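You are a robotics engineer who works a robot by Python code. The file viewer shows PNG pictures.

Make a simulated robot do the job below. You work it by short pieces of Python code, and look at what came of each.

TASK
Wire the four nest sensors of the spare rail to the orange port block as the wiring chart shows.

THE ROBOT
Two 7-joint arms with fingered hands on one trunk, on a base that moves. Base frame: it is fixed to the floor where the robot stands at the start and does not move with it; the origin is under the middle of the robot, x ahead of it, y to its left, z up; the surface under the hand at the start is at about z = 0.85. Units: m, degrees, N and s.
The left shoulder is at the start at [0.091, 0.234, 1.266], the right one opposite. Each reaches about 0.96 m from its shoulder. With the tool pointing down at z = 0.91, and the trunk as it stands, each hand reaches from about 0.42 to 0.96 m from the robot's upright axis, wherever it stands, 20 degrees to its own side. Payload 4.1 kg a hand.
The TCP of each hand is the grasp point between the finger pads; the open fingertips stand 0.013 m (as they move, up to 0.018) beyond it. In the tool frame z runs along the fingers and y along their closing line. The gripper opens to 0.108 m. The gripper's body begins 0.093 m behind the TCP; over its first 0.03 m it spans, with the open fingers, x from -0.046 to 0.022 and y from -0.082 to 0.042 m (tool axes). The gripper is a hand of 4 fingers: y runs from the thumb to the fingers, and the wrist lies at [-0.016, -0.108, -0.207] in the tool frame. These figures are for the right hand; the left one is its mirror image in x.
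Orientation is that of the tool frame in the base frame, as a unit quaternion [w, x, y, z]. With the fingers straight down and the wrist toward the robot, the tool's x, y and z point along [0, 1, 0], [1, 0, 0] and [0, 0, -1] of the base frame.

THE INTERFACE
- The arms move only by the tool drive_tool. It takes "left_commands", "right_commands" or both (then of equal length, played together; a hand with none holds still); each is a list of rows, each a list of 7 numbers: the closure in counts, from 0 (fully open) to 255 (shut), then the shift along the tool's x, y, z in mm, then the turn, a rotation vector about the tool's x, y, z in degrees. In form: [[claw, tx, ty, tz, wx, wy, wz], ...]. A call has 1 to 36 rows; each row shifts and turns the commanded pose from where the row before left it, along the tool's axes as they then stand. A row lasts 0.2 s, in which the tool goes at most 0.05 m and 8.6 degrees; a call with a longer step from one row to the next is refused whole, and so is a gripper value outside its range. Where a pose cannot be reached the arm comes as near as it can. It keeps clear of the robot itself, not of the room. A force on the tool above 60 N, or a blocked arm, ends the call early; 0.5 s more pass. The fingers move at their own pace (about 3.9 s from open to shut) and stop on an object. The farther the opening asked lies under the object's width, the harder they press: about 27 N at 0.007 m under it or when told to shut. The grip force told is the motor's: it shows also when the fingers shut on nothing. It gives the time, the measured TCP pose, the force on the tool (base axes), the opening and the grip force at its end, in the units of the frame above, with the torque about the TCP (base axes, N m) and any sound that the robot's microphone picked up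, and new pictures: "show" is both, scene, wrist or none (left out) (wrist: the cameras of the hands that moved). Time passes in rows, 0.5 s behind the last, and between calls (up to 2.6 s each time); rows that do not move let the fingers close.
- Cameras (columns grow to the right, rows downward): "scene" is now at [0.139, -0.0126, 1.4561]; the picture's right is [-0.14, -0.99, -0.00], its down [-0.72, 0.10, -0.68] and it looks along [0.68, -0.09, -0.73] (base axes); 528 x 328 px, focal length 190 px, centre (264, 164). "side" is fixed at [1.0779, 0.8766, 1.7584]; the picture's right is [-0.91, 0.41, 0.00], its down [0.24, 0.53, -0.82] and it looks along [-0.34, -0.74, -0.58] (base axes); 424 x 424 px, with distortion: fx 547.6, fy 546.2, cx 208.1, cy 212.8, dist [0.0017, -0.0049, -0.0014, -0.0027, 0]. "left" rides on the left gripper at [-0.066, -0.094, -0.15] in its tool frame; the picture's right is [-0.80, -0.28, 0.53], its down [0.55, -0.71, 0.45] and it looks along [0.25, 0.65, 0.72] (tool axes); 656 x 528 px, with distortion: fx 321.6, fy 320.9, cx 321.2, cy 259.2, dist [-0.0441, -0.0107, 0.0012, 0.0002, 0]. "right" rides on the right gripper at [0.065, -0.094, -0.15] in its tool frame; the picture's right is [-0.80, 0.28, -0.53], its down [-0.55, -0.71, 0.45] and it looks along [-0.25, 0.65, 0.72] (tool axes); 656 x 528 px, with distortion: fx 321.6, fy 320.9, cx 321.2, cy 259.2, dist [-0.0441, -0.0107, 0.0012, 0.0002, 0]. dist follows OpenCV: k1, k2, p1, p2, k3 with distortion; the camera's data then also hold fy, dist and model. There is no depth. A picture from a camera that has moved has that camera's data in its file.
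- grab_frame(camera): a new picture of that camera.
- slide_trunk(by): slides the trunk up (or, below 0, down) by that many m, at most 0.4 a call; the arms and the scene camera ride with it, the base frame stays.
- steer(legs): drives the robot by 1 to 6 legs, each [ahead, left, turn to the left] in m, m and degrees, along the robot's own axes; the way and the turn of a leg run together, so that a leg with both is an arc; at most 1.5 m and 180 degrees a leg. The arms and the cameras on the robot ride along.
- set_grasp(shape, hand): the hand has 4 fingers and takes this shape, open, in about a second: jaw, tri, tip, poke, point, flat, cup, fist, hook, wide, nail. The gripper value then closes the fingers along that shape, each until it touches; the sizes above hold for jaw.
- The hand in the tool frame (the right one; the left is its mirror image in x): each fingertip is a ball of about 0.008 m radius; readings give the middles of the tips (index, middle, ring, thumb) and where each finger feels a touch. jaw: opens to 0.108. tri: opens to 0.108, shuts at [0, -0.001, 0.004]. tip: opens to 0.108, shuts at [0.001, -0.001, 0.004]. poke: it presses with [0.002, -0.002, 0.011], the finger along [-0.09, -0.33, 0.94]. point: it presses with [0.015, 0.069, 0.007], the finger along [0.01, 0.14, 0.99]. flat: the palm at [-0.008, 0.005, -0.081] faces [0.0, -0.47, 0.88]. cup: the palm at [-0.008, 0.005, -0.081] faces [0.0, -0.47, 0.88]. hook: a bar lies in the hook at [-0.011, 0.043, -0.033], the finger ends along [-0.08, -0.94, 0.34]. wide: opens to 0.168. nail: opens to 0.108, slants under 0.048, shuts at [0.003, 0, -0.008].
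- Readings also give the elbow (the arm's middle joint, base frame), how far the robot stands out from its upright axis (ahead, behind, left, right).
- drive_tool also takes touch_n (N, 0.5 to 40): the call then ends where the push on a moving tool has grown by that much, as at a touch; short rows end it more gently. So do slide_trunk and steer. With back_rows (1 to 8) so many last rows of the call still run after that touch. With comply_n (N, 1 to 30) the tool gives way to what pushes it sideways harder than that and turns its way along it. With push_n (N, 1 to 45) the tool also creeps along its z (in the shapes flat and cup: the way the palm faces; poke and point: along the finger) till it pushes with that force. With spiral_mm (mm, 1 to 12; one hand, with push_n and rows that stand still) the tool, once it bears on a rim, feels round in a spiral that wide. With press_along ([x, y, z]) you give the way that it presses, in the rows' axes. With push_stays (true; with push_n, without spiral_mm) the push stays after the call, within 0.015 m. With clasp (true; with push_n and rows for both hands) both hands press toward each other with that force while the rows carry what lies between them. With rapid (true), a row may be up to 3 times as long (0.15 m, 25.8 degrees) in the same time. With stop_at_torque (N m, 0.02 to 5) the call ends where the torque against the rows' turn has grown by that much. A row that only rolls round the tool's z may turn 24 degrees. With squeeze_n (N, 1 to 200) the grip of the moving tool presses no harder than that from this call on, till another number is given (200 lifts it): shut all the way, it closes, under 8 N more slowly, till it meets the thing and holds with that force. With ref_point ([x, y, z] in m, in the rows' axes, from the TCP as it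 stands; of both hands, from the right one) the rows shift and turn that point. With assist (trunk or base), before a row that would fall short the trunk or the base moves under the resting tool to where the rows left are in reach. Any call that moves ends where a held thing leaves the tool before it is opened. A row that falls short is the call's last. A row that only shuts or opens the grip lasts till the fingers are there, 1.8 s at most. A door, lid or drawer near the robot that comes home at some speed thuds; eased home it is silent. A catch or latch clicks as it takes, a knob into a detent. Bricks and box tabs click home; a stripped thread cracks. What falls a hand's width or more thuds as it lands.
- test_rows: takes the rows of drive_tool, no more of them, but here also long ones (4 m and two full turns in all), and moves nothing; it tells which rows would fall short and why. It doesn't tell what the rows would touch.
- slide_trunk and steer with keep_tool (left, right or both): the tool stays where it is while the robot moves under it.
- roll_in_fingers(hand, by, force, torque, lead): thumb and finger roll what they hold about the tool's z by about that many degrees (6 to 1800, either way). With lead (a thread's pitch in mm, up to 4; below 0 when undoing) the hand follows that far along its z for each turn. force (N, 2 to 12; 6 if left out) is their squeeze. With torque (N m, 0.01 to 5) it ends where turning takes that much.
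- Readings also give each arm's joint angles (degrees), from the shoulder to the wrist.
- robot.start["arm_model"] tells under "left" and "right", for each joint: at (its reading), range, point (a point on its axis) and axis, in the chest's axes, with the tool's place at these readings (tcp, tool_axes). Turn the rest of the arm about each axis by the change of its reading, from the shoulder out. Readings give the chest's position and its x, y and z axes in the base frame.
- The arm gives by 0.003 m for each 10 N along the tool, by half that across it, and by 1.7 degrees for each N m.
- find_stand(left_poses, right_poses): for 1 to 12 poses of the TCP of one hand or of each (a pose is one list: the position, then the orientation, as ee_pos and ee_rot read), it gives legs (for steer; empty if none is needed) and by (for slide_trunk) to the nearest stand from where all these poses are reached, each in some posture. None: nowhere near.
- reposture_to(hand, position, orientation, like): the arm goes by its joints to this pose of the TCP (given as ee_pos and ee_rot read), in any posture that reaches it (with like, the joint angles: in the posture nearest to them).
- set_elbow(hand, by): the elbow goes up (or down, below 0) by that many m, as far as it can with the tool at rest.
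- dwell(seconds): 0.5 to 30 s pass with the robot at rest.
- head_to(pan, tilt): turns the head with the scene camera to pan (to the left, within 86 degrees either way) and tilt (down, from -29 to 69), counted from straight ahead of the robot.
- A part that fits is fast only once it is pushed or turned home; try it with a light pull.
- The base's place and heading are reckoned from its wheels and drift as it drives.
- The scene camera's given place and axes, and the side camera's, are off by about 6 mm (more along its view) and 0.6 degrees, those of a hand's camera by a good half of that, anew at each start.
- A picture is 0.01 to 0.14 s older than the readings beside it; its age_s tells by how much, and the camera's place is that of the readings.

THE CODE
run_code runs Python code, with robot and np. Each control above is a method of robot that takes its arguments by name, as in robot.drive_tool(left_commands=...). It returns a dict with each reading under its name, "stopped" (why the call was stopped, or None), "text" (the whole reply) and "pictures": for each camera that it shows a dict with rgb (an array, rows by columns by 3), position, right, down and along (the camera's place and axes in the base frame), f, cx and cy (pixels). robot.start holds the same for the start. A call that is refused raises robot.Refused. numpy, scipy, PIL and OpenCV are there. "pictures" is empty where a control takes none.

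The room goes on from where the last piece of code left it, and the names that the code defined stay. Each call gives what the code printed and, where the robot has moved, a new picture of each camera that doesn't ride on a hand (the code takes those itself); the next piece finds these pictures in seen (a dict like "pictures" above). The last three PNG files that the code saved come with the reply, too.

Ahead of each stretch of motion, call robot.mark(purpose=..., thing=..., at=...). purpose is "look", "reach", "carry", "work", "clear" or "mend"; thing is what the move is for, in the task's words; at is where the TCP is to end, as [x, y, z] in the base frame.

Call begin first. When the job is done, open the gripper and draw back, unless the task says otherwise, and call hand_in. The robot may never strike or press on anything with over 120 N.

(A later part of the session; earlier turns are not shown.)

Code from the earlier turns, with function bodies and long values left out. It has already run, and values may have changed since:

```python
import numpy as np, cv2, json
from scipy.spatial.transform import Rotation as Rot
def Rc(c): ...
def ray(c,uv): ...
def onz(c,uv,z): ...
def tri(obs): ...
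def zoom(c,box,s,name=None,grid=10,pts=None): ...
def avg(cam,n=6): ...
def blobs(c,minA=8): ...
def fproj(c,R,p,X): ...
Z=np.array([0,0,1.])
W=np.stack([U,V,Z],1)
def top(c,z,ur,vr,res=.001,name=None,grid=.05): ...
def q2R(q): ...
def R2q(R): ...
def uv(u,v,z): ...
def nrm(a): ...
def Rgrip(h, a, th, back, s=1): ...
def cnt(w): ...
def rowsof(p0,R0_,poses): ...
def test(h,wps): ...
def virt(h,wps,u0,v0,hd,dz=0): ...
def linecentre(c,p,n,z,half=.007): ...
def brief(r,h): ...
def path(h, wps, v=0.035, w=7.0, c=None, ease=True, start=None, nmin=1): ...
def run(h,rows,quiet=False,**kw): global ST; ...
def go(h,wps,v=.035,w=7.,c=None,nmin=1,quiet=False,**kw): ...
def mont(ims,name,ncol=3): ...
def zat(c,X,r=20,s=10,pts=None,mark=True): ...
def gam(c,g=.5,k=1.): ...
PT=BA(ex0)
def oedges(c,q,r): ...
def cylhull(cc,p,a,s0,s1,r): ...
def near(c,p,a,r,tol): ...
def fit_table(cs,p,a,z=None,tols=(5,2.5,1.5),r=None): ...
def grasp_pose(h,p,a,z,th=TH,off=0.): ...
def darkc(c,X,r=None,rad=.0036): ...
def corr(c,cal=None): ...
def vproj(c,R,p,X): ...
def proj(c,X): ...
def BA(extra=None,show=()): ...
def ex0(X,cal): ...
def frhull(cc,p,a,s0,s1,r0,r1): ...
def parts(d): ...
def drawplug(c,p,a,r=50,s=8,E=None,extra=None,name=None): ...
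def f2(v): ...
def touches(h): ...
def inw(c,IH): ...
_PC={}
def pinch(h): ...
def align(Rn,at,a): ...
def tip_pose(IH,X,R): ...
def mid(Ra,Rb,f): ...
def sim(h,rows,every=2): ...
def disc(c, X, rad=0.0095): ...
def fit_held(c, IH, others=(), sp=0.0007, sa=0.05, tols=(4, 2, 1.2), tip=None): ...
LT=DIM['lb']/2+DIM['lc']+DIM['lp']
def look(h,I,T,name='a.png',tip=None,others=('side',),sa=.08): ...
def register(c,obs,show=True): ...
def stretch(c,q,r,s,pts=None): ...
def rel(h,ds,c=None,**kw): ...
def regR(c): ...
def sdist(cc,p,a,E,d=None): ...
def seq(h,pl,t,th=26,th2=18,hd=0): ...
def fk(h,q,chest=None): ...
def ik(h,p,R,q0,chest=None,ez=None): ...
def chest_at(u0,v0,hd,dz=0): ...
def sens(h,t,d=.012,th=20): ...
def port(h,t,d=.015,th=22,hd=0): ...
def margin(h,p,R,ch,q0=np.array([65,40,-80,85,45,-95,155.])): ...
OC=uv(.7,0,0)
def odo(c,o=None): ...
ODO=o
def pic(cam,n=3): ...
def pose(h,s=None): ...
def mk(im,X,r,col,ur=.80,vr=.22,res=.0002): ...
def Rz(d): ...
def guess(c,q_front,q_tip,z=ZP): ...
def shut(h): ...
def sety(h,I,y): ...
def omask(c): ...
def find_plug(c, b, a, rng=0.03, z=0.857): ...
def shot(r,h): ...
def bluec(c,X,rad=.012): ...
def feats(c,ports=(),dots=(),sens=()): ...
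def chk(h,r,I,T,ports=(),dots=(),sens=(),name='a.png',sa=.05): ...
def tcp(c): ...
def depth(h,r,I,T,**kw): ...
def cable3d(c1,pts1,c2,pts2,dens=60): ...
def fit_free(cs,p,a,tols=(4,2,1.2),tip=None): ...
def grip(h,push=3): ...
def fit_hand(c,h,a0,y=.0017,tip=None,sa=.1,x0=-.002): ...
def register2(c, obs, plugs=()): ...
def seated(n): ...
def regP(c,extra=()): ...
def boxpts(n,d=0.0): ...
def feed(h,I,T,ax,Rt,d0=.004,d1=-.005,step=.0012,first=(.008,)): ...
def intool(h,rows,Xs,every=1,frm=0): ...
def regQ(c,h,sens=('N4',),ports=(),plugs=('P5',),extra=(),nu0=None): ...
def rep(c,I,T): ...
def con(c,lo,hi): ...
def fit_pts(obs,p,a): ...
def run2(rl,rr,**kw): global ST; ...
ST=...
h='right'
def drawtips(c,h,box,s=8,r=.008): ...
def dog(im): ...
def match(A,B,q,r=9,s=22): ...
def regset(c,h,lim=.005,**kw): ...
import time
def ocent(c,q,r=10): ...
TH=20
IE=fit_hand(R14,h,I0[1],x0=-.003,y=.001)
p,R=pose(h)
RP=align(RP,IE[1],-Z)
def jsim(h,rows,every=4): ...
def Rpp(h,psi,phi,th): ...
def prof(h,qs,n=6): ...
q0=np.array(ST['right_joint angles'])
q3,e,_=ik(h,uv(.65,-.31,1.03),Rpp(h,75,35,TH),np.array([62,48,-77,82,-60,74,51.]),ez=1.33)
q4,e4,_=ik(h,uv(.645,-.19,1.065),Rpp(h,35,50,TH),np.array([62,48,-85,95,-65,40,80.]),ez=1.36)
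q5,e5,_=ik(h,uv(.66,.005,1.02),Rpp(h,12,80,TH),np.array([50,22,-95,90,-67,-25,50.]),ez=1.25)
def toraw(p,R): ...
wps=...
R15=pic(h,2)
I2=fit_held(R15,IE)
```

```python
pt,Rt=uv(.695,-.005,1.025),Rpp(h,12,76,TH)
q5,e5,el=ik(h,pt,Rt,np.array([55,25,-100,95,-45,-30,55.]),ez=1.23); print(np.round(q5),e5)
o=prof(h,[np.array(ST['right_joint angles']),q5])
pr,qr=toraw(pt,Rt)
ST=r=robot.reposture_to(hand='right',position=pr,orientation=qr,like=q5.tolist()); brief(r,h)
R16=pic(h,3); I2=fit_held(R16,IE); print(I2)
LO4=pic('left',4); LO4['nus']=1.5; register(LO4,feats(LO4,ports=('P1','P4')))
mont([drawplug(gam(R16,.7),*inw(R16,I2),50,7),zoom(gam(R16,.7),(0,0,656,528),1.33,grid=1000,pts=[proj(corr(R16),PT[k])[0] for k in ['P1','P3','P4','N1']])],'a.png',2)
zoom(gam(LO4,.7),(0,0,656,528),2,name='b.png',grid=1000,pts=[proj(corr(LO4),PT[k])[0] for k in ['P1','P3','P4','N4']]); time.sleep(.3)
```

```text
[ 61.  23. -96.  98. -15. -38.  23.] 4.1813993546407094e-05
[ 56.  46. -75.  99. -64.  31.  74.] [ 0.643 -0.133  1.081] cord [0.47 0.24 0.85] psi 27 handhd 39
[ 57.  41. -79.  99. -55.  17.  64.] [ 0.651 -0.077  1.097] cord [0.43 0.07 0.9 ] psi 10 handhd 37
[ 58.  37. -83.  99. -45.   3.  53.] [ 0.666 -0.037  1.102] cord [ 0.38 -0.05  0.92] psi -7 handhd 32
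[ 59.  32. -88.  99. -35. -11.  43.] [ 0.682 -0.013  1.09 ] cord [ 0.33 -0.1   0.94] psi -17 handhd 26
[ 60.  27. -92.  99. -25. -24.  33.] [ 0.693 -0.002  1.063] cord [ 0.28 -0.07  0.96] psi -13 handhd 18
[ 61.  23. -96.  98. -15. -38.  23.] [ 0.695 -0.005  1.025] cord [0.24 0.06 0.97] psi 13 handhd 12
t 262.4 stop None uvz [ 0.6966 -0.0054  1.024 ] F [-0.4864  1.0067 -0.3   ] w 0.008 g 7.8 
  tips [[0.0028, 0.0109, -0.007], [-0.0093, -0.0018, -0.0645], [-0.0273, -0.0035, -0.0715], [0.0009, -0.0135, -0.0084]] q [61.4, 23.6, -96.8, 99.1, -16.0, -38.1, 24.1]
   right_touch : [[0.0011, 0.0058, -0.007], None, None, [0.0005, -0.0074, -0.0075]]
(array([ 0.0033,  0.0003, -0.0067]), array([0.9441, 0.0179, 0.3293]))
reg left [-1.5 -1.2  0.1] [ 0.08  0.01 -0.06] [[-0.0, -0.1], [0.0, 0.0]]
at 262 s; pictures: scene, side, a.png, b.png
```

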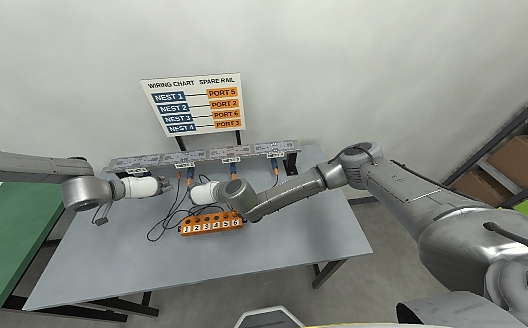

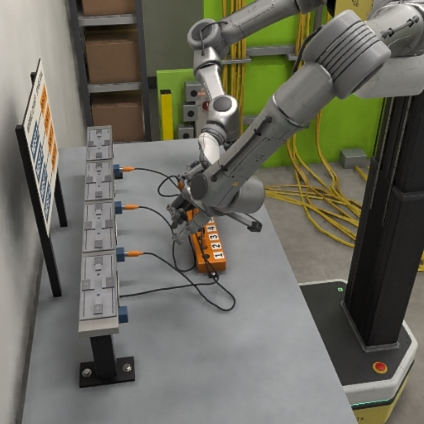

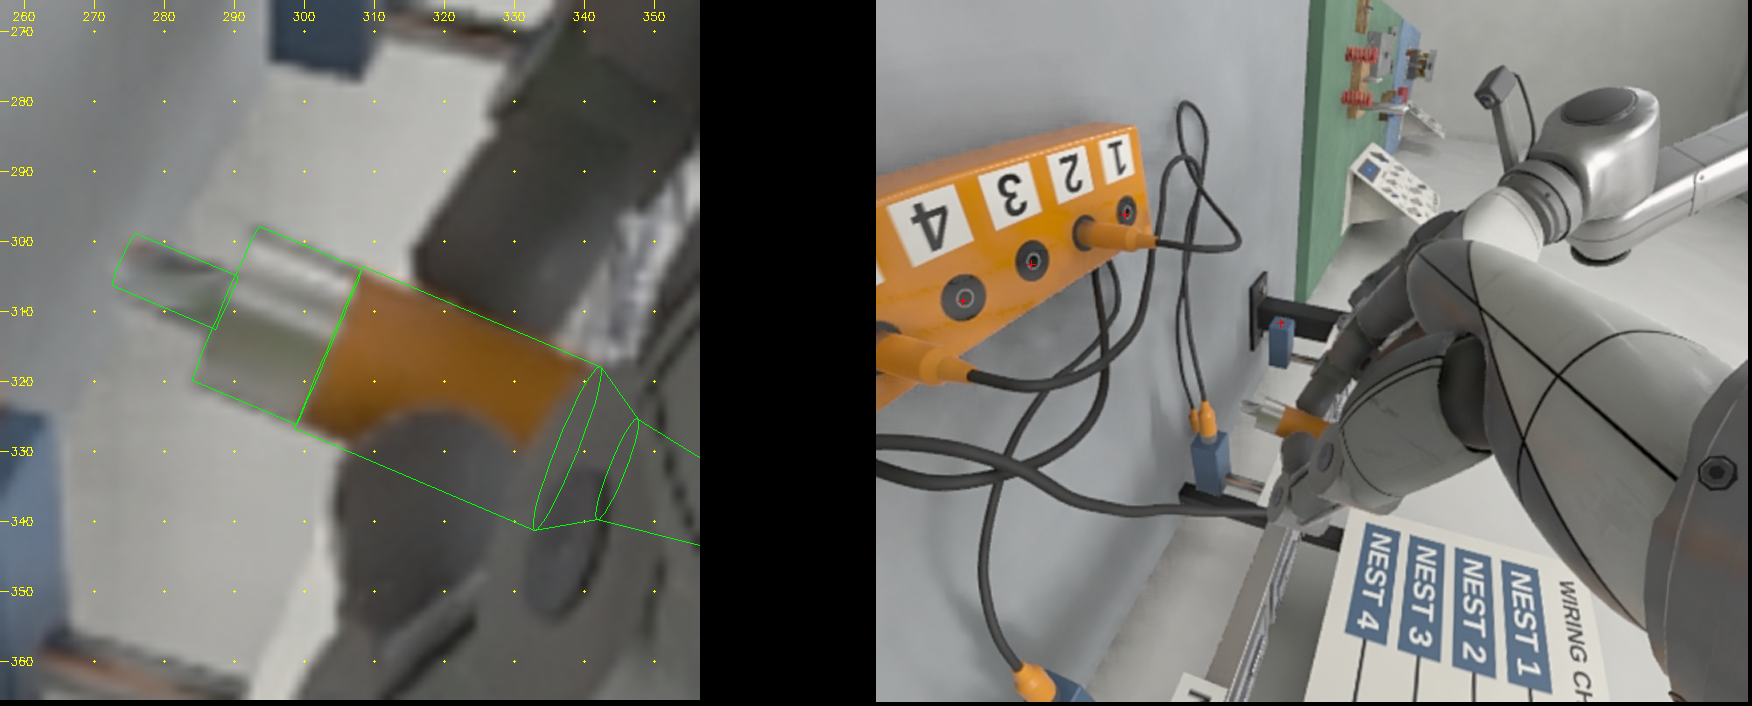

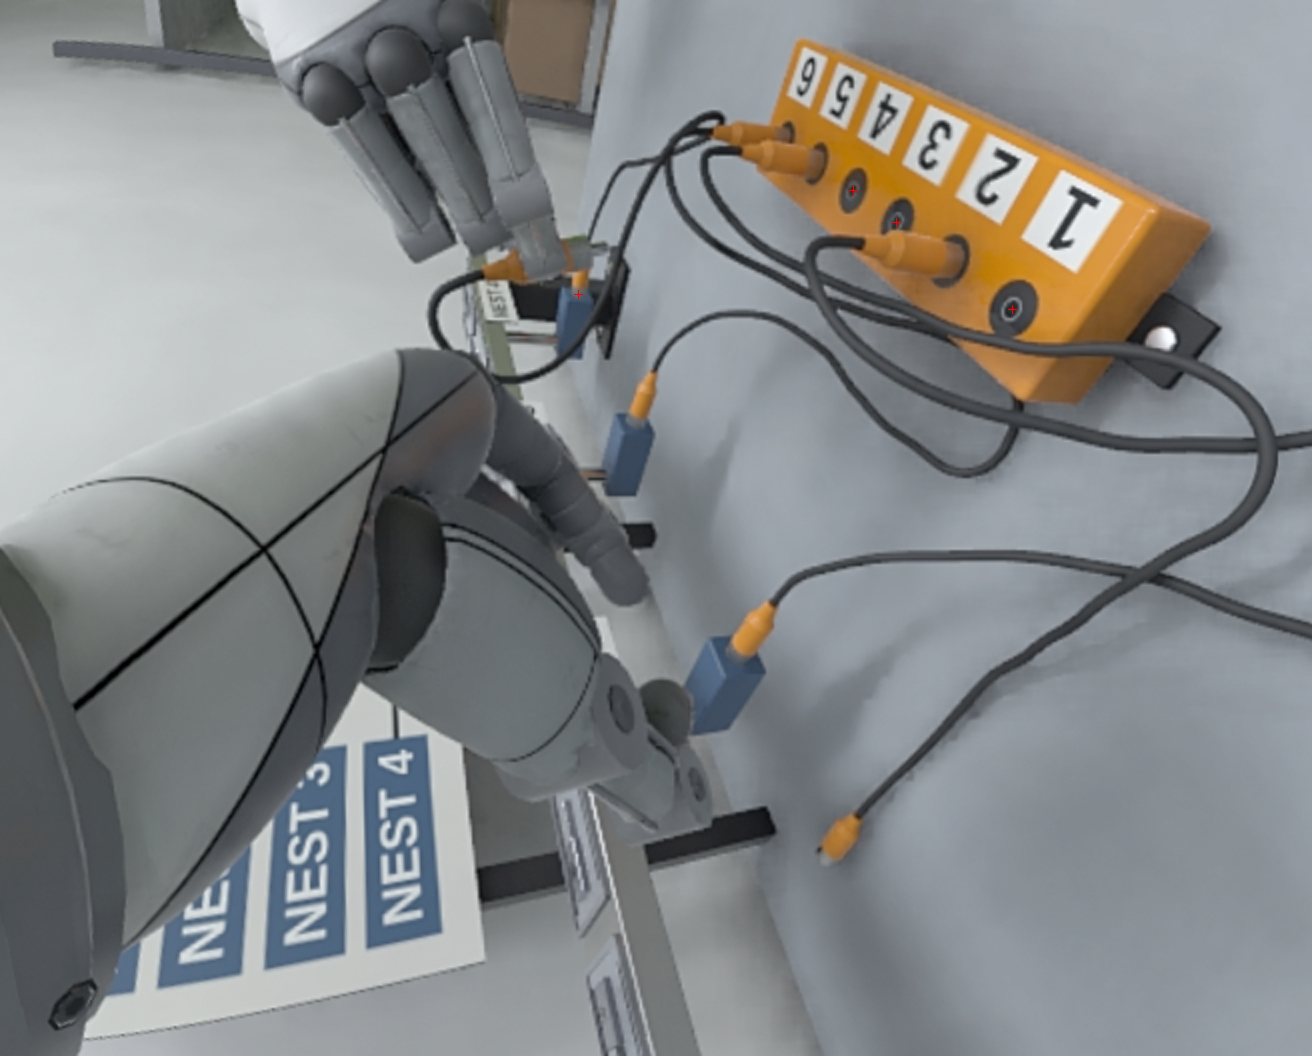

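```python
regset(R16,h,ports=('P1','P3','P4'))
pp=fit_free([R16,LO4],*inw(R16,sety(h,I2,.001)),tols=(2.5,1.5,1)); P0,R0=tcp(R16); I4=(R0.T@(pp[0]-P0),R0.T@pp[1]); print(I4)
IE=sety(h,I2,.001)
mont([drawplug(gam(R16,.7),*pp,50,6),drawplug(gam(LO4,.7),*pp,50,6),drawplug(gam(LO4,.7),*inw(R16,IE),50,6)],'c.png',3)
p,R=pose(h)
pP,RP=port(h,'P3',.04,TH,14); RP=align(RP,IE[1],-Z)
wps=[tip_pose(IE,PT['P3']+uv(-.01,0,.09),mid(R,RP,.5)),tip_pose(IE,PT['P3']+uv(-.022,-.002,.045),mid(R,RP,.9))+(.018,),tip_pose(IE,PT['P3']+uv(-.016,-.002,.016),RP)+(.014,),tip_pose(IE,PT['P3']+.008*Z,RP)+(.008,)]
rows=path(h,wps,v=.025,w=5); sim(h,rows,2); intool(h,rows,[PT['P2']+.03*Z,PT['P2']+.06*Z,PT['P5']+.03*Z,PT['P5']+.06*Z],1,2)
r=run(h,rows,squeeze_n=17)
R17=pic(h,4); R17['nu']=R16['nu'].copy(); LO5=pic('left',4); LO5['nus']=1.5; LO5['nu']=LO4['nu'].copy()
I3=fit_held(R17,IE); pp=inw(R17,I3); print(I3,(pp[0]+LT*pp[1]-PT['P3'])@W*1e3,pp[1]@W)
mont([drawplug(gam(R17,.7),*pp,50,7,extra=[PT['P3']]),zoom(gam(R17,.7),(0,0,656,528),1.33,grid=1000,pts=[proj(corr(R17),PT[k])[0] for k in ['P1','P2','P3','P4','P5','N1']])],'a.png',2)
mont([drawplug(gam(LO5,.7),*pp,50,7,extra=[PT['P3']]),zoom(gam(LO5,.7),(300,0,656,260),2.7,grid=1000,pts=[proj(corr(LO5),PT[k])[0] for k in ['P1','P3','P4']])],'b.png',2); time.sleep(.3)
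```

```text
reg right [ 0.7 -1.4  0.2] [-0.03 -0.02 -0.05] [[0.0, -0.0], [0.0, -0.0], [-0.1, 0.1]]
(array([ 0.0024,  0.0021, -0.004 ]), array([0.9502, 0.007 , 0.3117]))
0 tcp [ 0.686 -0.003  1.021] cam [ 0.547 -0.127  1.047] wrist [ 0.547 -0.143  1.146]
2 tcp [0.651 0.012 1.   ] cam [ 0.511 -0.114  1.01 ] wrist [ 0.502 -0.132  1.109]
4 tcp [0.636 0.013 0.969] cam [ 0.498 -0.115  0.968] wrist [ 0.481 -0.134  1.065]
6 tcp [0.634 0.012 0.941] cam [ 0.497 -0.117  0.932] wrist [ 0.476 -0.137  1.029]
8 tcp [0.643 0.013 0.924] cam [ 0.506 -0.116  0.914] wrist [ 0.484 -0.137  1.009]
10 tcp [0.653 0.014 0.919] cam [ 0.516 -0.115  0.909] wrist [ 0.494 -0.135  1.005]
every row is in reach
2 [[75, 40, 44], [49, 40, 30], [88, -71, 22], [61, -71, 8]]
3 [[60, 36, 43], [33, 36, 30], [72, -75, 19], [45, -75, 7]]
4 [[45, 36, 39], [17, 36, 28], [57, -75, 15], [29, -75, 4]]
5 [[31, 36, 36], [3, 35, 25], [43, -75, 11], [15, -76, 0]]
6 [[20, 36, 30], [-9, 35, 19], [31, -75, 5], [2, -75, -5]]
7 [[10, 36, 23], [-18, 36, 13], [21, -74, -2], [-7, -75, -12]]
8 [[7, 37, 16], [-22, 36, 6], [18, -74, -9], [-11, -74, -19]]
9 [[6, 38, 8], [-23, 37, -1], [17, -73, -17], [-12, -73, -27]]
10 [[5, 38, 5], [-23, 37, -5], [16, -73, -20], [-12, -73, -30]]
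t 265.1 stop None uvz [0.6529 0.0151 0.9163] F [-0.4923  0.2787  0.7   ] w 0.0089 g 7.7 
  tips [[0.0028, 0.0109, -0.007], [-0.0093, -0.0018, -0.0645], [-0.0275, -0.0038, -0.0712], [0.0009, -0.0135, -0.0084]] q [43.4, 14.6, -95.4, 77.2, -59.1, -33.6, 38.5]
   right_touch : [[0.0017, 0.0064, -0.0068], None, None, [0.0012, -0.0065, -0.0077]]
   right joints allow a turn about the tool's z of : [90.0, -80.0]
(array([ 0.0029,  0.0008, -0.0055]), array([ 0.9383, -0.0078,  0.3459])) [ 0.6801 -1.2694  7.772 ] [ 0.025  -0.0244 -0.9994]
at 265 s; pictures: scene, side, c.png, a.png, b.png
```

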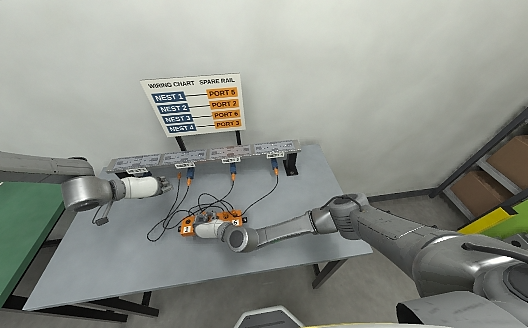

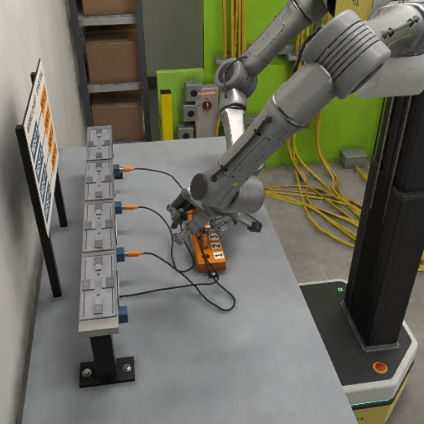

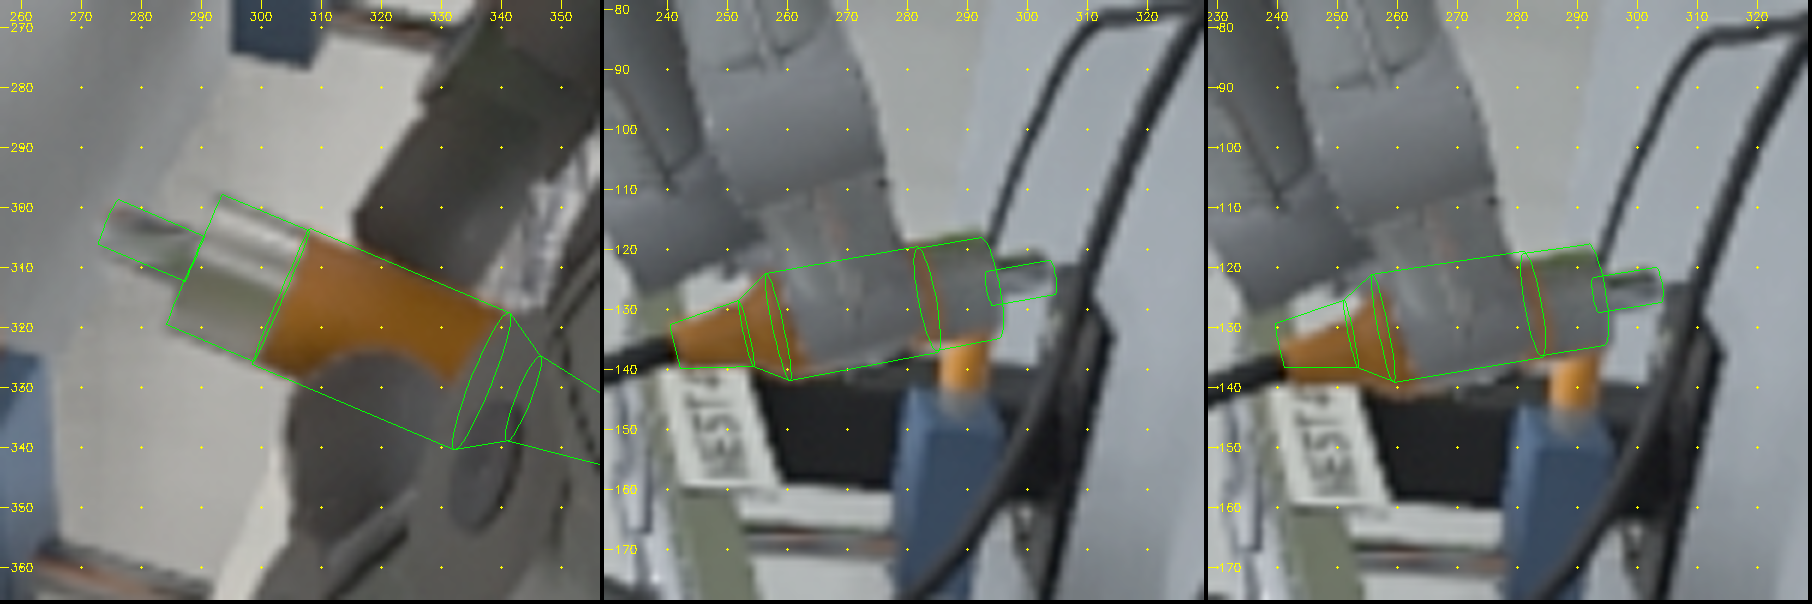

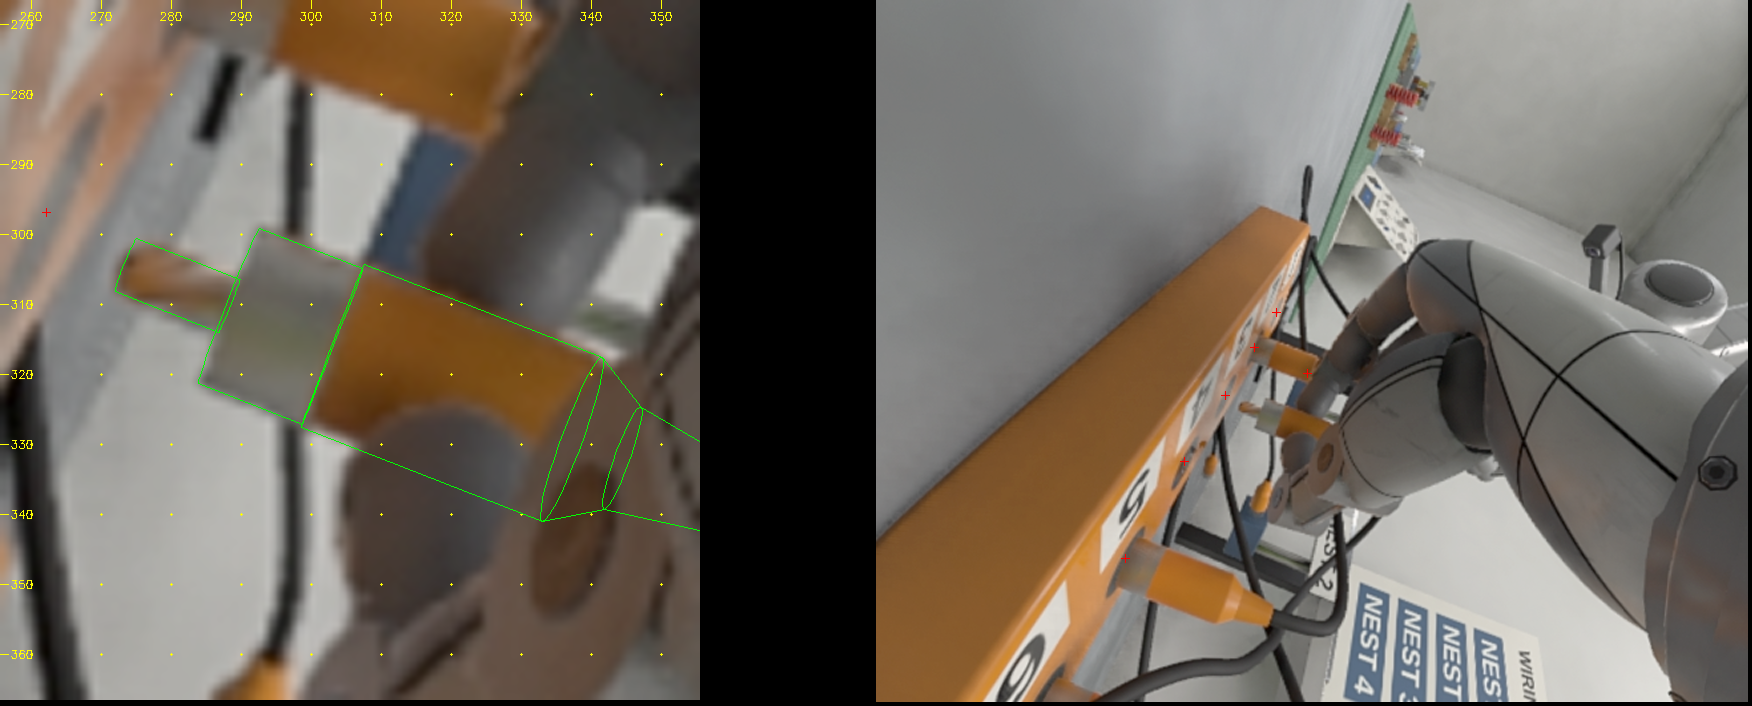

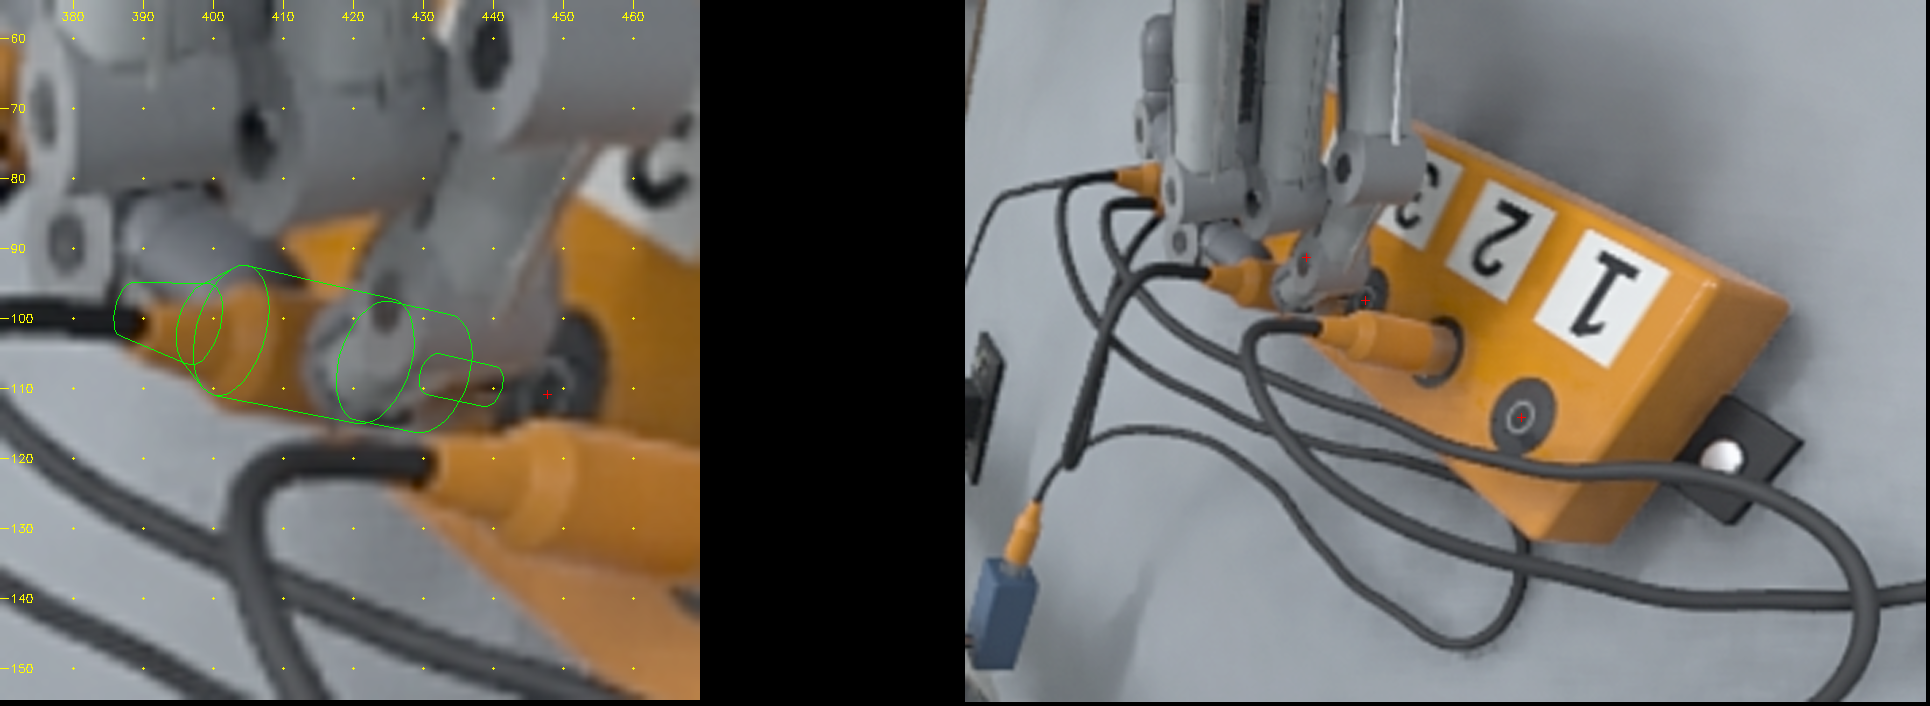

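```python
def regB(c,h,plugs=('P2','P5'),extra=(),nu0=None):
    c['nus']=1.5
    if nu0 is not None: c['nu']=nu0.copy()
    for it in range(3):
        ob=list(extra)
        for n in plugs:
            X=PT[n]+.0201*Z; pp=fit_free([c],X,-Z,tols=(5,3,1.5) if it==0 else (2,1.2)); ob.append((X,proj(corr(c),pp[0])[0],.3))
        register(c,ob,show=it==2)
    _PC[(h,ST['t'],tuple(ODO))]=tcp(c)
regB(R17,h)
pp=fit_free([R17,LO5],*inw(R17,sety(h,I3,.002)),tols=(2.5,1.5,1)); P0,R0=tcp(R17); I4=(R0.T@(pp[0]-P0),R0.T@pp[1]); print(I4,(pp[0]+LT*pp[1]-PT['P3'])@W*1e3,pp[1]@W)
mont([drawplug(gam(R17,.7),*pp,60,5,extra=[PT['P3']]),drawplug(gam(LO5,.7),*pp,42,7,extra=[PT['P3']]),zoom(con(R17,60,170),(215,270,295,380),5.4,pts=[proj(corr(R17),PT[k]+uv(0,d,0))[0] for k in ('P3','P4') for d in(-.01,0,.01)]),drawplug(gam(R17,.7),PT['P5']+.0201*Z,-Z,75,4),drawplug(gam(R17,.7),PT['P2']+.0201*Z,-Z,42,7),drawplug(gam(LO5,.7),PT['P2']+.0201*Z,-Z,42,7)],'d.png',3)
```

```text
reg right [ 2.  -1.  -0.1] [-0.12 -0.04  0.01] [[-0.0, 0.1], [-0.0, -0.0]]
(array([ 0.003 ,  0.0009, -0.0053]), array([ 0.9421, -0.0351,  0.3335])) [ 2.1771 -1.8279  7.2648] [ 0.0184 -0.0532 -0.9984]
at 265 s; pictures: d.png
```

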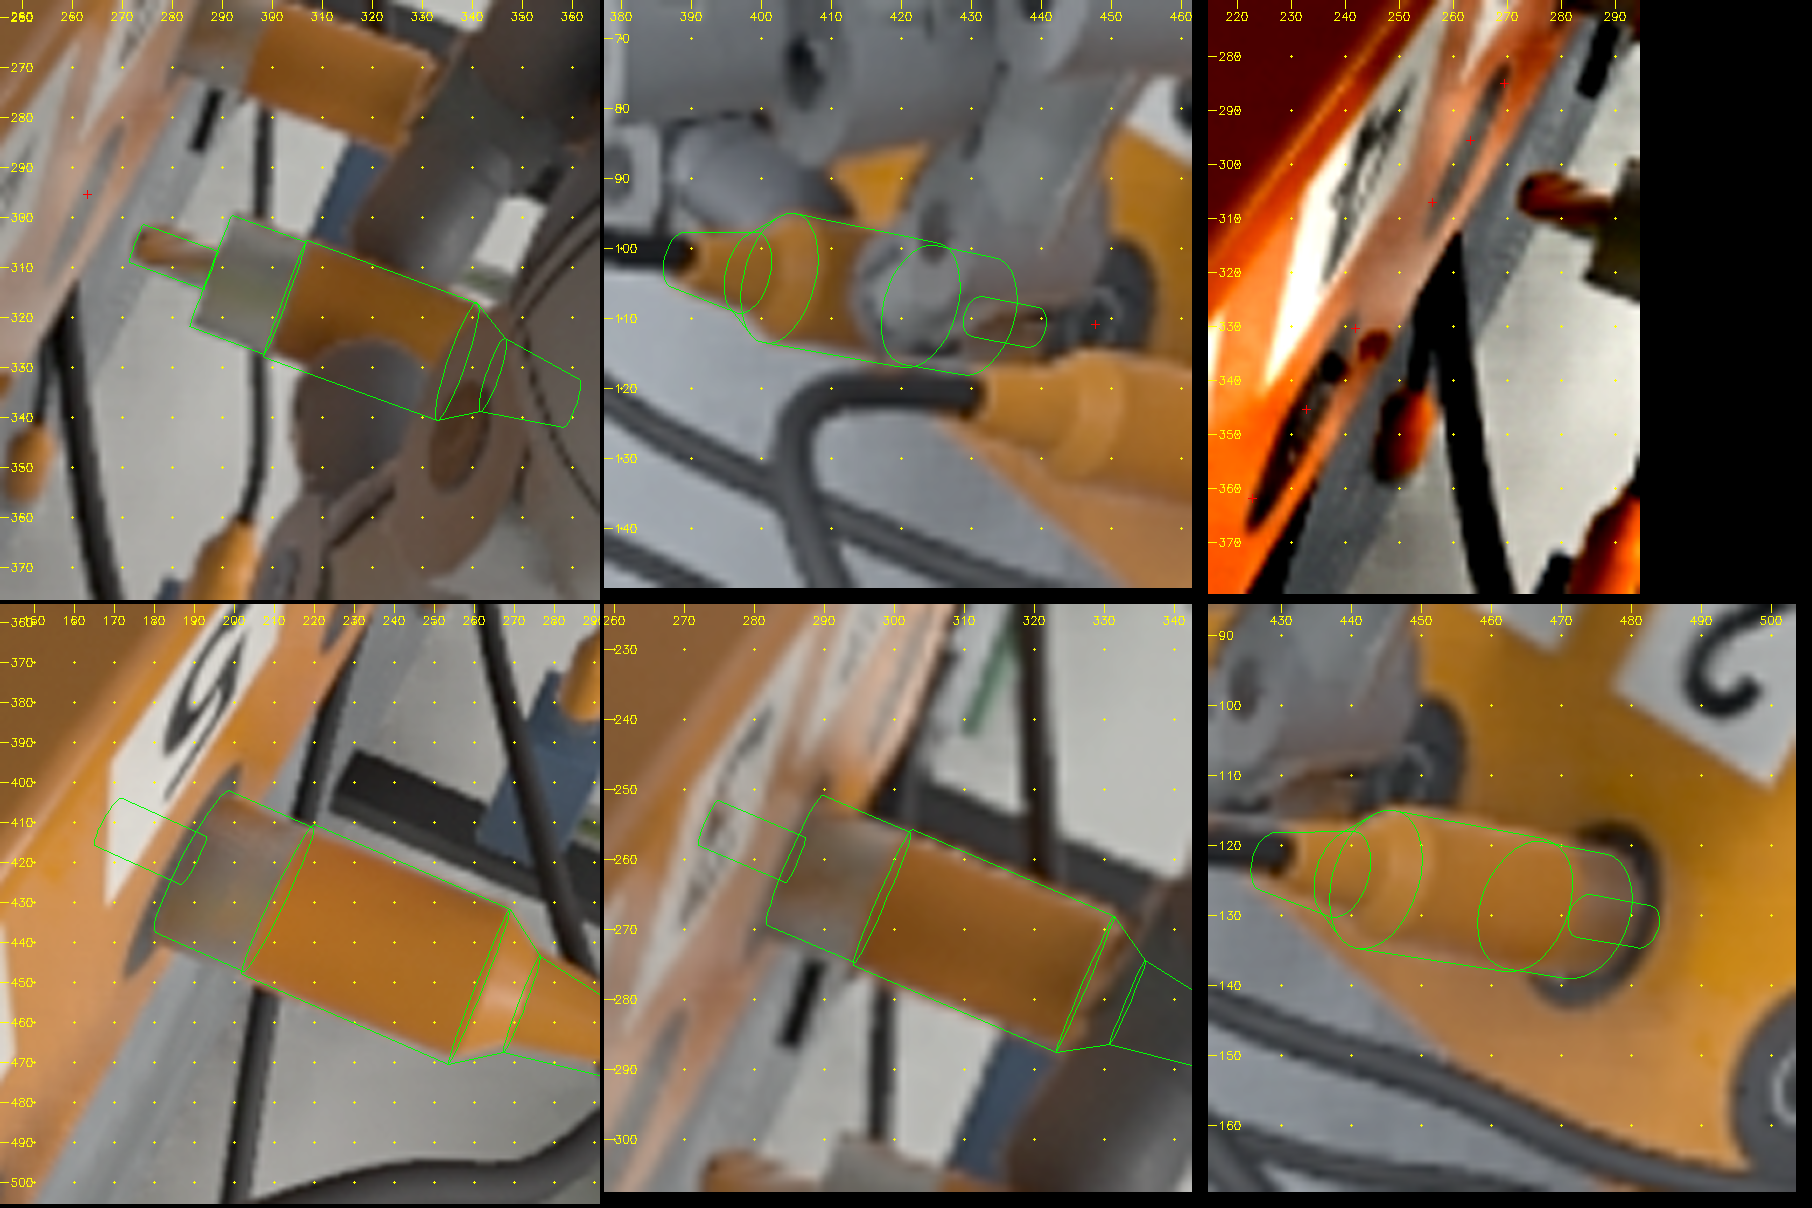

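View /workdir/runs/start0/d.png

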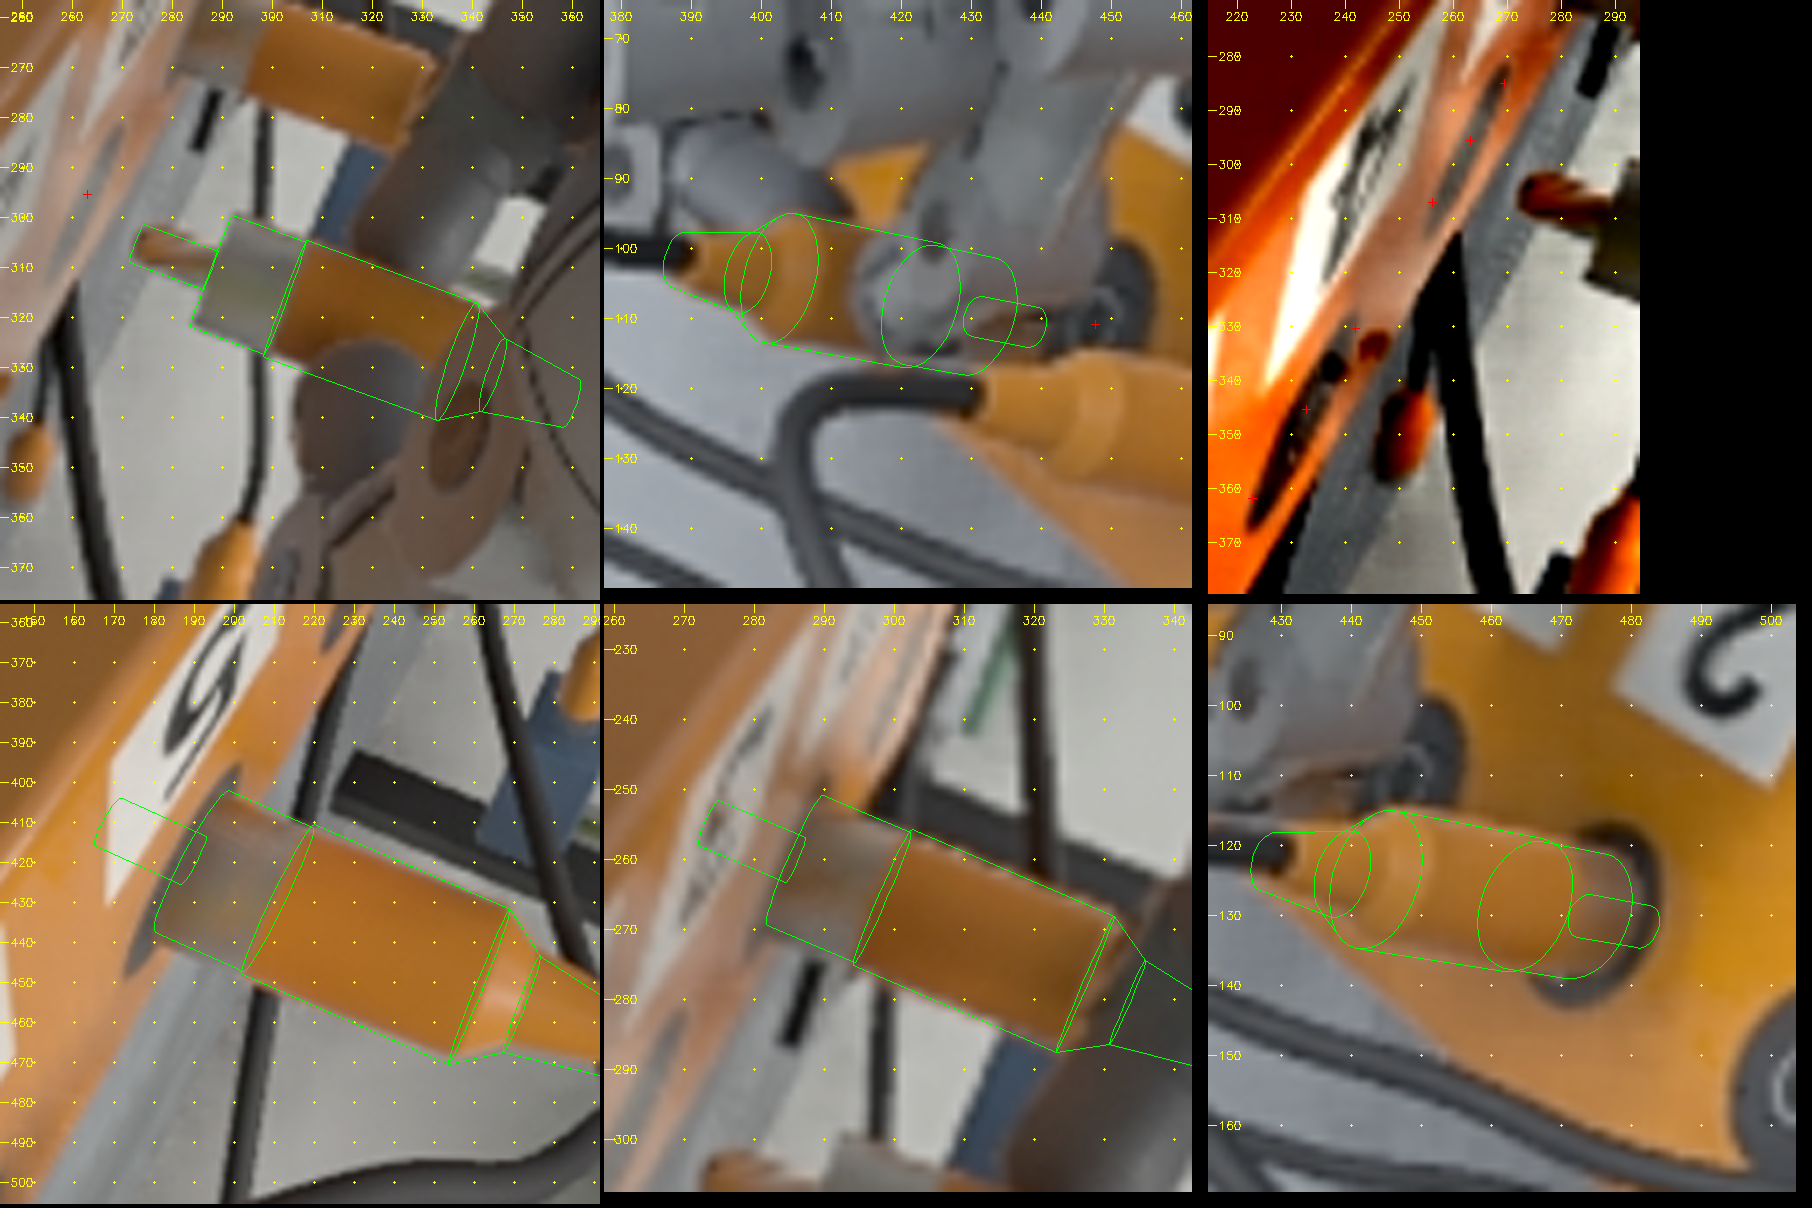

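```python
ex=[(PT['P3'],np.array((262.4,297.7)),.3),(PT['P4'],np.array((232.3,348.)),.3),(PT['P5'],np.array((187.7,422.)),.5)]
register(R17,ex); _PC[(h,ST['t'],tuple(ODO))]=tcp(R17)
PB={n:fit_free([R17],PT[n]+.0201*Z,-Z,tols=(4,2,1.2))[0] for n in ('P2','P5')}
for n in PB:
    o=corr(R17)['position']; d=nrm(PB[n]-o); PB[n]=o+d*((PT[n]+.0201*Z-o)@d); print(n,(PB[n]-PT[n])@W)
def two(c,cl,I):
    I=fit_held(c,I); best=[]
    for y in np.arange(-.001,.0041,.00025):
        pp=inw(c,sety(h,I,y)); E=near(cl,*pp,40,2.5); d=sdist(corr(cl),*pp,E); best.append((np.exp(-(d/.6)**2).sum(),y))
    print([(round(s_),round(y*1e3,2)) for s_,y in best]); return sety(h,I,max(best)[1])
I4=two(R17,LO5,I3); pp=inw(R17,I4); print(I4,(pp[0]+LT*pp[1]-PT['P3'])@W*1e3,pp[1]@W)
IE=I4 if 0<=I4[0][1]<=.0028 else sety(h,I4,.0015)
p,R=pose(h); RP=align(R,IE[1],-Z)
r=run(h,rowsof(p,R,[tip_pose(IE,PT['P3']+d*Z,RP)+(255,) for d in (.0055,.004,.0035)]),squeeze_n=20)
def regC(c,nu0):
    c['nus']=1.5; c['nu']=nu0.copy()
    for it in range(2):
        ob=[(PB[n],proj(corr(c),fit_free([c],PB[n],-Z,tols=(4,2,1.2))[0])[0],.3) for n in PB]; register(c,ob,show=it==1)
    _PC[(h,ST['t'],tuple(ODO))]=tcp(c)
R18=pic(h,4); regC(R18,R17['nu']); LO6=pic('left',4); LO6['nu']=LO4['nu'].copy()
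I4=two(R18,LO6,IE); pp=inw(R18,I4); print(I4,(pp[0]+LT*pp[1]-PT['P3'])@W*1e3,pp[1]@W)
mont([drawplug(con(R18,20,170),*pp,52,6,extra=[PT['P3']]),drawplug(gam(LO6,.7),*pp,42,7.4,extra=[PT['P3']]),zoom(con(R18,60,170),(245,275,305,335),10.4,pts=[proj(corr(R18),PT['P3'])[0]])],'a.png',3); time.sleep(.3)
```

```text
reg right [ 0.9 -0.5 -0.3] [-0.07  0.01  0.03] [[0.1, 0.1], [-0.2, 0.0], [0.1, -0.1]]
P2 [-0.0011  0.0009  0.0198]
P5 [-0.0004  0.0009  0.0198]
[(10, np.float64(-1.0)), (10, np.float64(-0.75)), (10, np.float64(-0.5)), (9, np.float64(-0.25)), (8, np.float64(0.0)), (9, np.float64(0.25)), (11, np.float64(0.5)), (21, np.float64(0.75)), (40, np.float64(1.0)), (44, np.float64(1.25)), (54, np.float64(1.5)), (48, np.float64(1.75)), (14, np.float64(2.0)), (5, np.float64(2.25)), (4, np.float64(2.5)), (4, np.float64(2.75)), (4, np.float64(3.0)), (5, np.float64(3.25)), (7, np.float64(3.5)), (8, np.float64(3.75)), (6, np.float64(4.0))]
(array([ 0.0024,  0.0015, -0.0045]), array([ 0.9376, -0.0067,  0.3476])) [1.9455 0.5266 7.3043] [ 0.0259 -0.0215 -0.9994]
t 266.2 stop None uvz [0.6501 0.0152 0.9147] F [-0.0593 -0.5352 -0.2   ] w 0.009 g 9.5 
  tips [[0.0028, 0.0109, -0.007], [-0.0093, -0.0018, -0.0645], [-0.0275, -0.0038, -0.0712], [0.0009, -0.0135, -0.0084]] q [42.8, 14.9, -94.7, 76.8, -60.8, -32.4, 41.1]
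   right_touch : [[0.0029, 0.0057, -0.0066], None, None, [0.0023, -0.0069, -0.0079]]
   right joints allow a turn about the tool's z of : [90.0, -80.0]
reg right [-0.3 -0.7 -0.9] [-0.12  1.12  0.54] [[0.7, 0.1], [-0.3, -0.1]]
[(10, np.float64(-1.0)), (10, np.float64(-0.75)), (10, np.float64(-0.5)), (10, np.float64(-0.25)), (12, np.float64(0.0)), (15, np.float64(0.25)), (19, np.float64(0.5)), (31, np.float64(0.75)), (36, np.float64(1.0)), (38, np.float64(1.25)), (36, np.float64(1.5)), (24, np.float64(1.75)), (33, np.float64(2.0)), (38, np.float64(2.25)), (28, np.float64(2.5)), (14, np.float64(2.75)), (9, np.float64(3.0)), (9, np.float64(3.25)), (10, np.float64(3.5)), (10, np.float64(3.75)), (11, np.float64(4.0))]
(array([ 0.0022,  0.0023, -0.0036]), array([ 0.9327, -0.0335,  0.3591])) [1.7666 1.0857 5.7063] [ 0.0218 -0.0019 -0.9998]
at 266 s; pictures: scene, side, a.png
```

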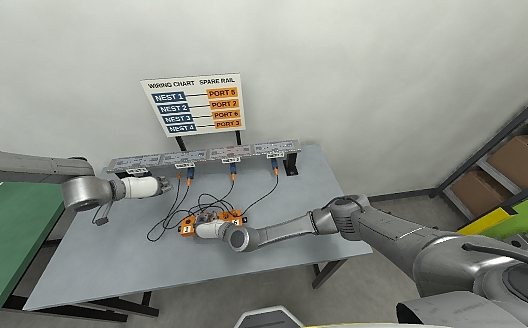

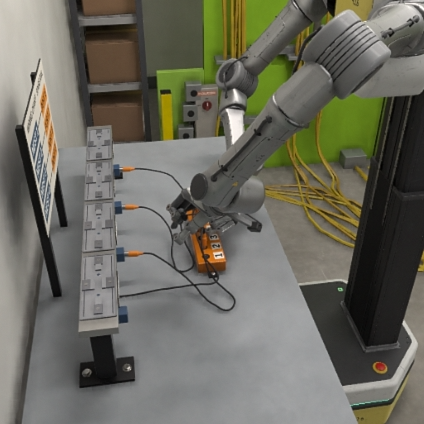

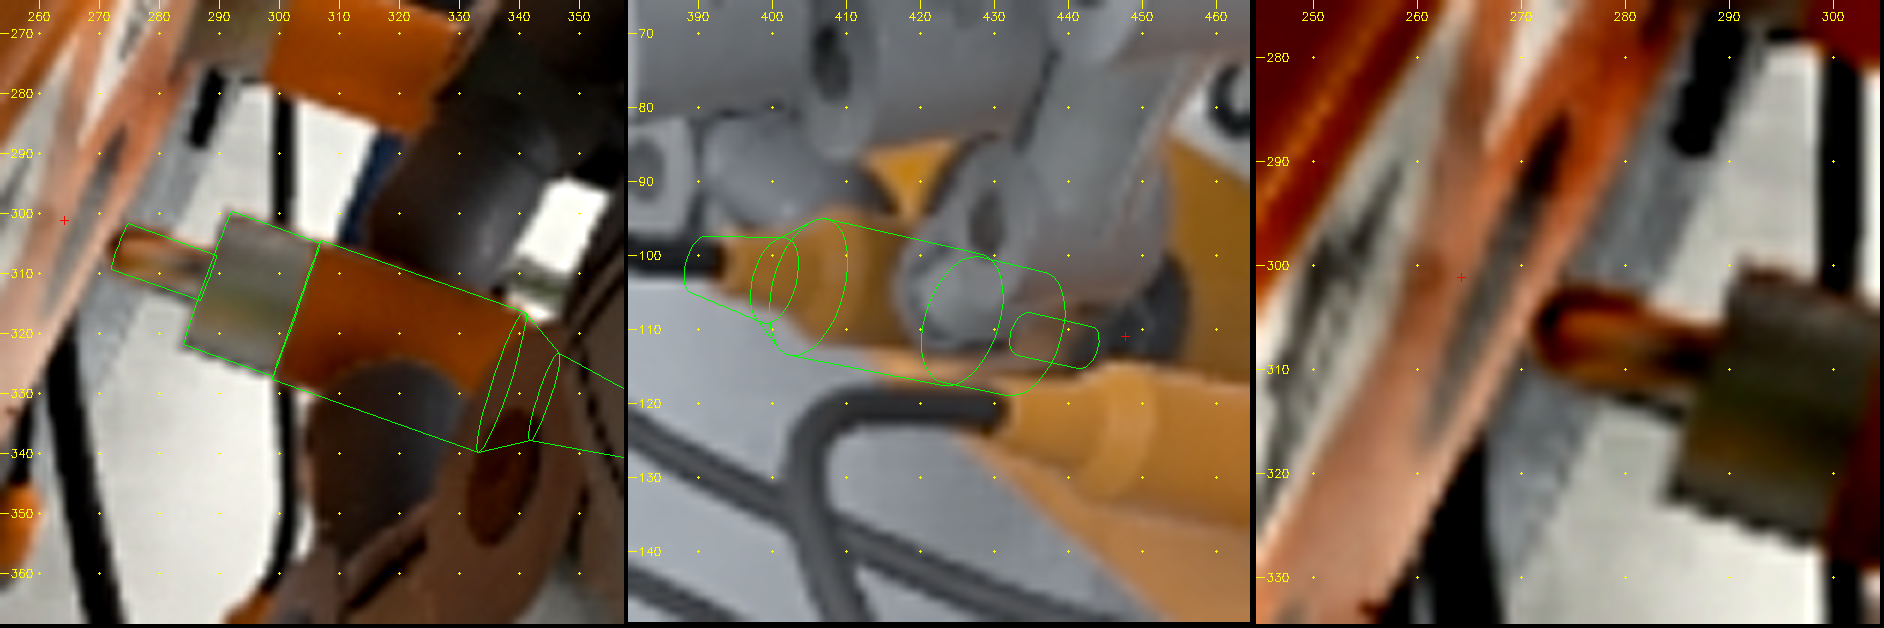

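```python
R18['nu']=R17['nu'].copy(); register(R18,[(PT['P3'],np.array((267.3,302.)),.3)]); _PC[(h,ST['t'],tuple(ODO))]=tcp(R18)
IE=sety(h,fit_held(R18,IE),.0013); pp=inw(R18,IE); print(IE,(pp[0]+LT*pp[1]-PT['P3'])@W*1e3,pp[1]@W)
robot.mark(purpose='work',thing='plug into PORT 3',at=tip_pose(IE,PT['P3']-.009*Z,RP)[0].tolist())
r=rel(h,[(-.1,.6,-.8)]+[(0,0,-1.2)]*6,touch_n=4)
R19=pic(h,3); R19['nu']=R18['nu'].copy(); LO7=pic('left',3); LO7['nu']=LO4['nu'].copy()
pp=inw(R19,IE); print((pp[0]+LT*pp[1]-PT['P3'])@W*1e3)
pv=(PT['P3']+(pp[0]-PT['P3'])[2]*Z,-Z)
mont([drawplug(con(R19,10,150),*pp,52,6,extra=[PT['P3']]),drawplug(gam(LO7,.7),*pv,42,7.4,extra=[PT['P3']]),zoom(con(R19,20,150),(245,275,305,335),10.4,pts=[proj(corr(R19),PT['P3'])[0]])],'a.png',3); time.sleep(.3)
```

```text
reg right [-0.3  0.4  0.4] [ 0.02  0.03 -0.  ] [[0.0, -0.0]]
(array([ 0.0028,  0.0013, -0.0051]), array([ 0.9327, -0.0335,  0.359 ])) [ 0.8913 -0.0267  3.7343] [ 0.0186 -0.0226 -0.9996]
t 268.6 stop stopped in row 7 (right hand): the force on the tool changed by as much as was asked; the commanded pose now lies on the row's line, as far along as the tool got uvz [0.6498 0.0155 0.9079] F [-0.2357 -0.2728  0.7   ] w 0.0082 g 20.0 
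  tips [[0.0028, 0.0106, -0.0074], [-0.0093, -0.0018, -0.0645], [-0.0275, -0.0038, -0.0712], [0.0023, -0.0119, -0.0089]] q [42.2, 14.3, -94.5, 75.4, -62.3, -32.0, 42.3]
   right_touch : [[0.0023, 0.0071, -0.0068], None, None, [0.0005, -0.0067, -0.0078]]
   right joints allow a turn about the tool's z of : [80.0, -80.0]
   stopped in row 7 (right hand) : the force on the tool changed by as much as was asked; the commanded pose now lies on the row's line, as far along as the tool got
[-1.094   0.9947 -2.7004]
at 269 s; pictures: scene, side, a.png
```

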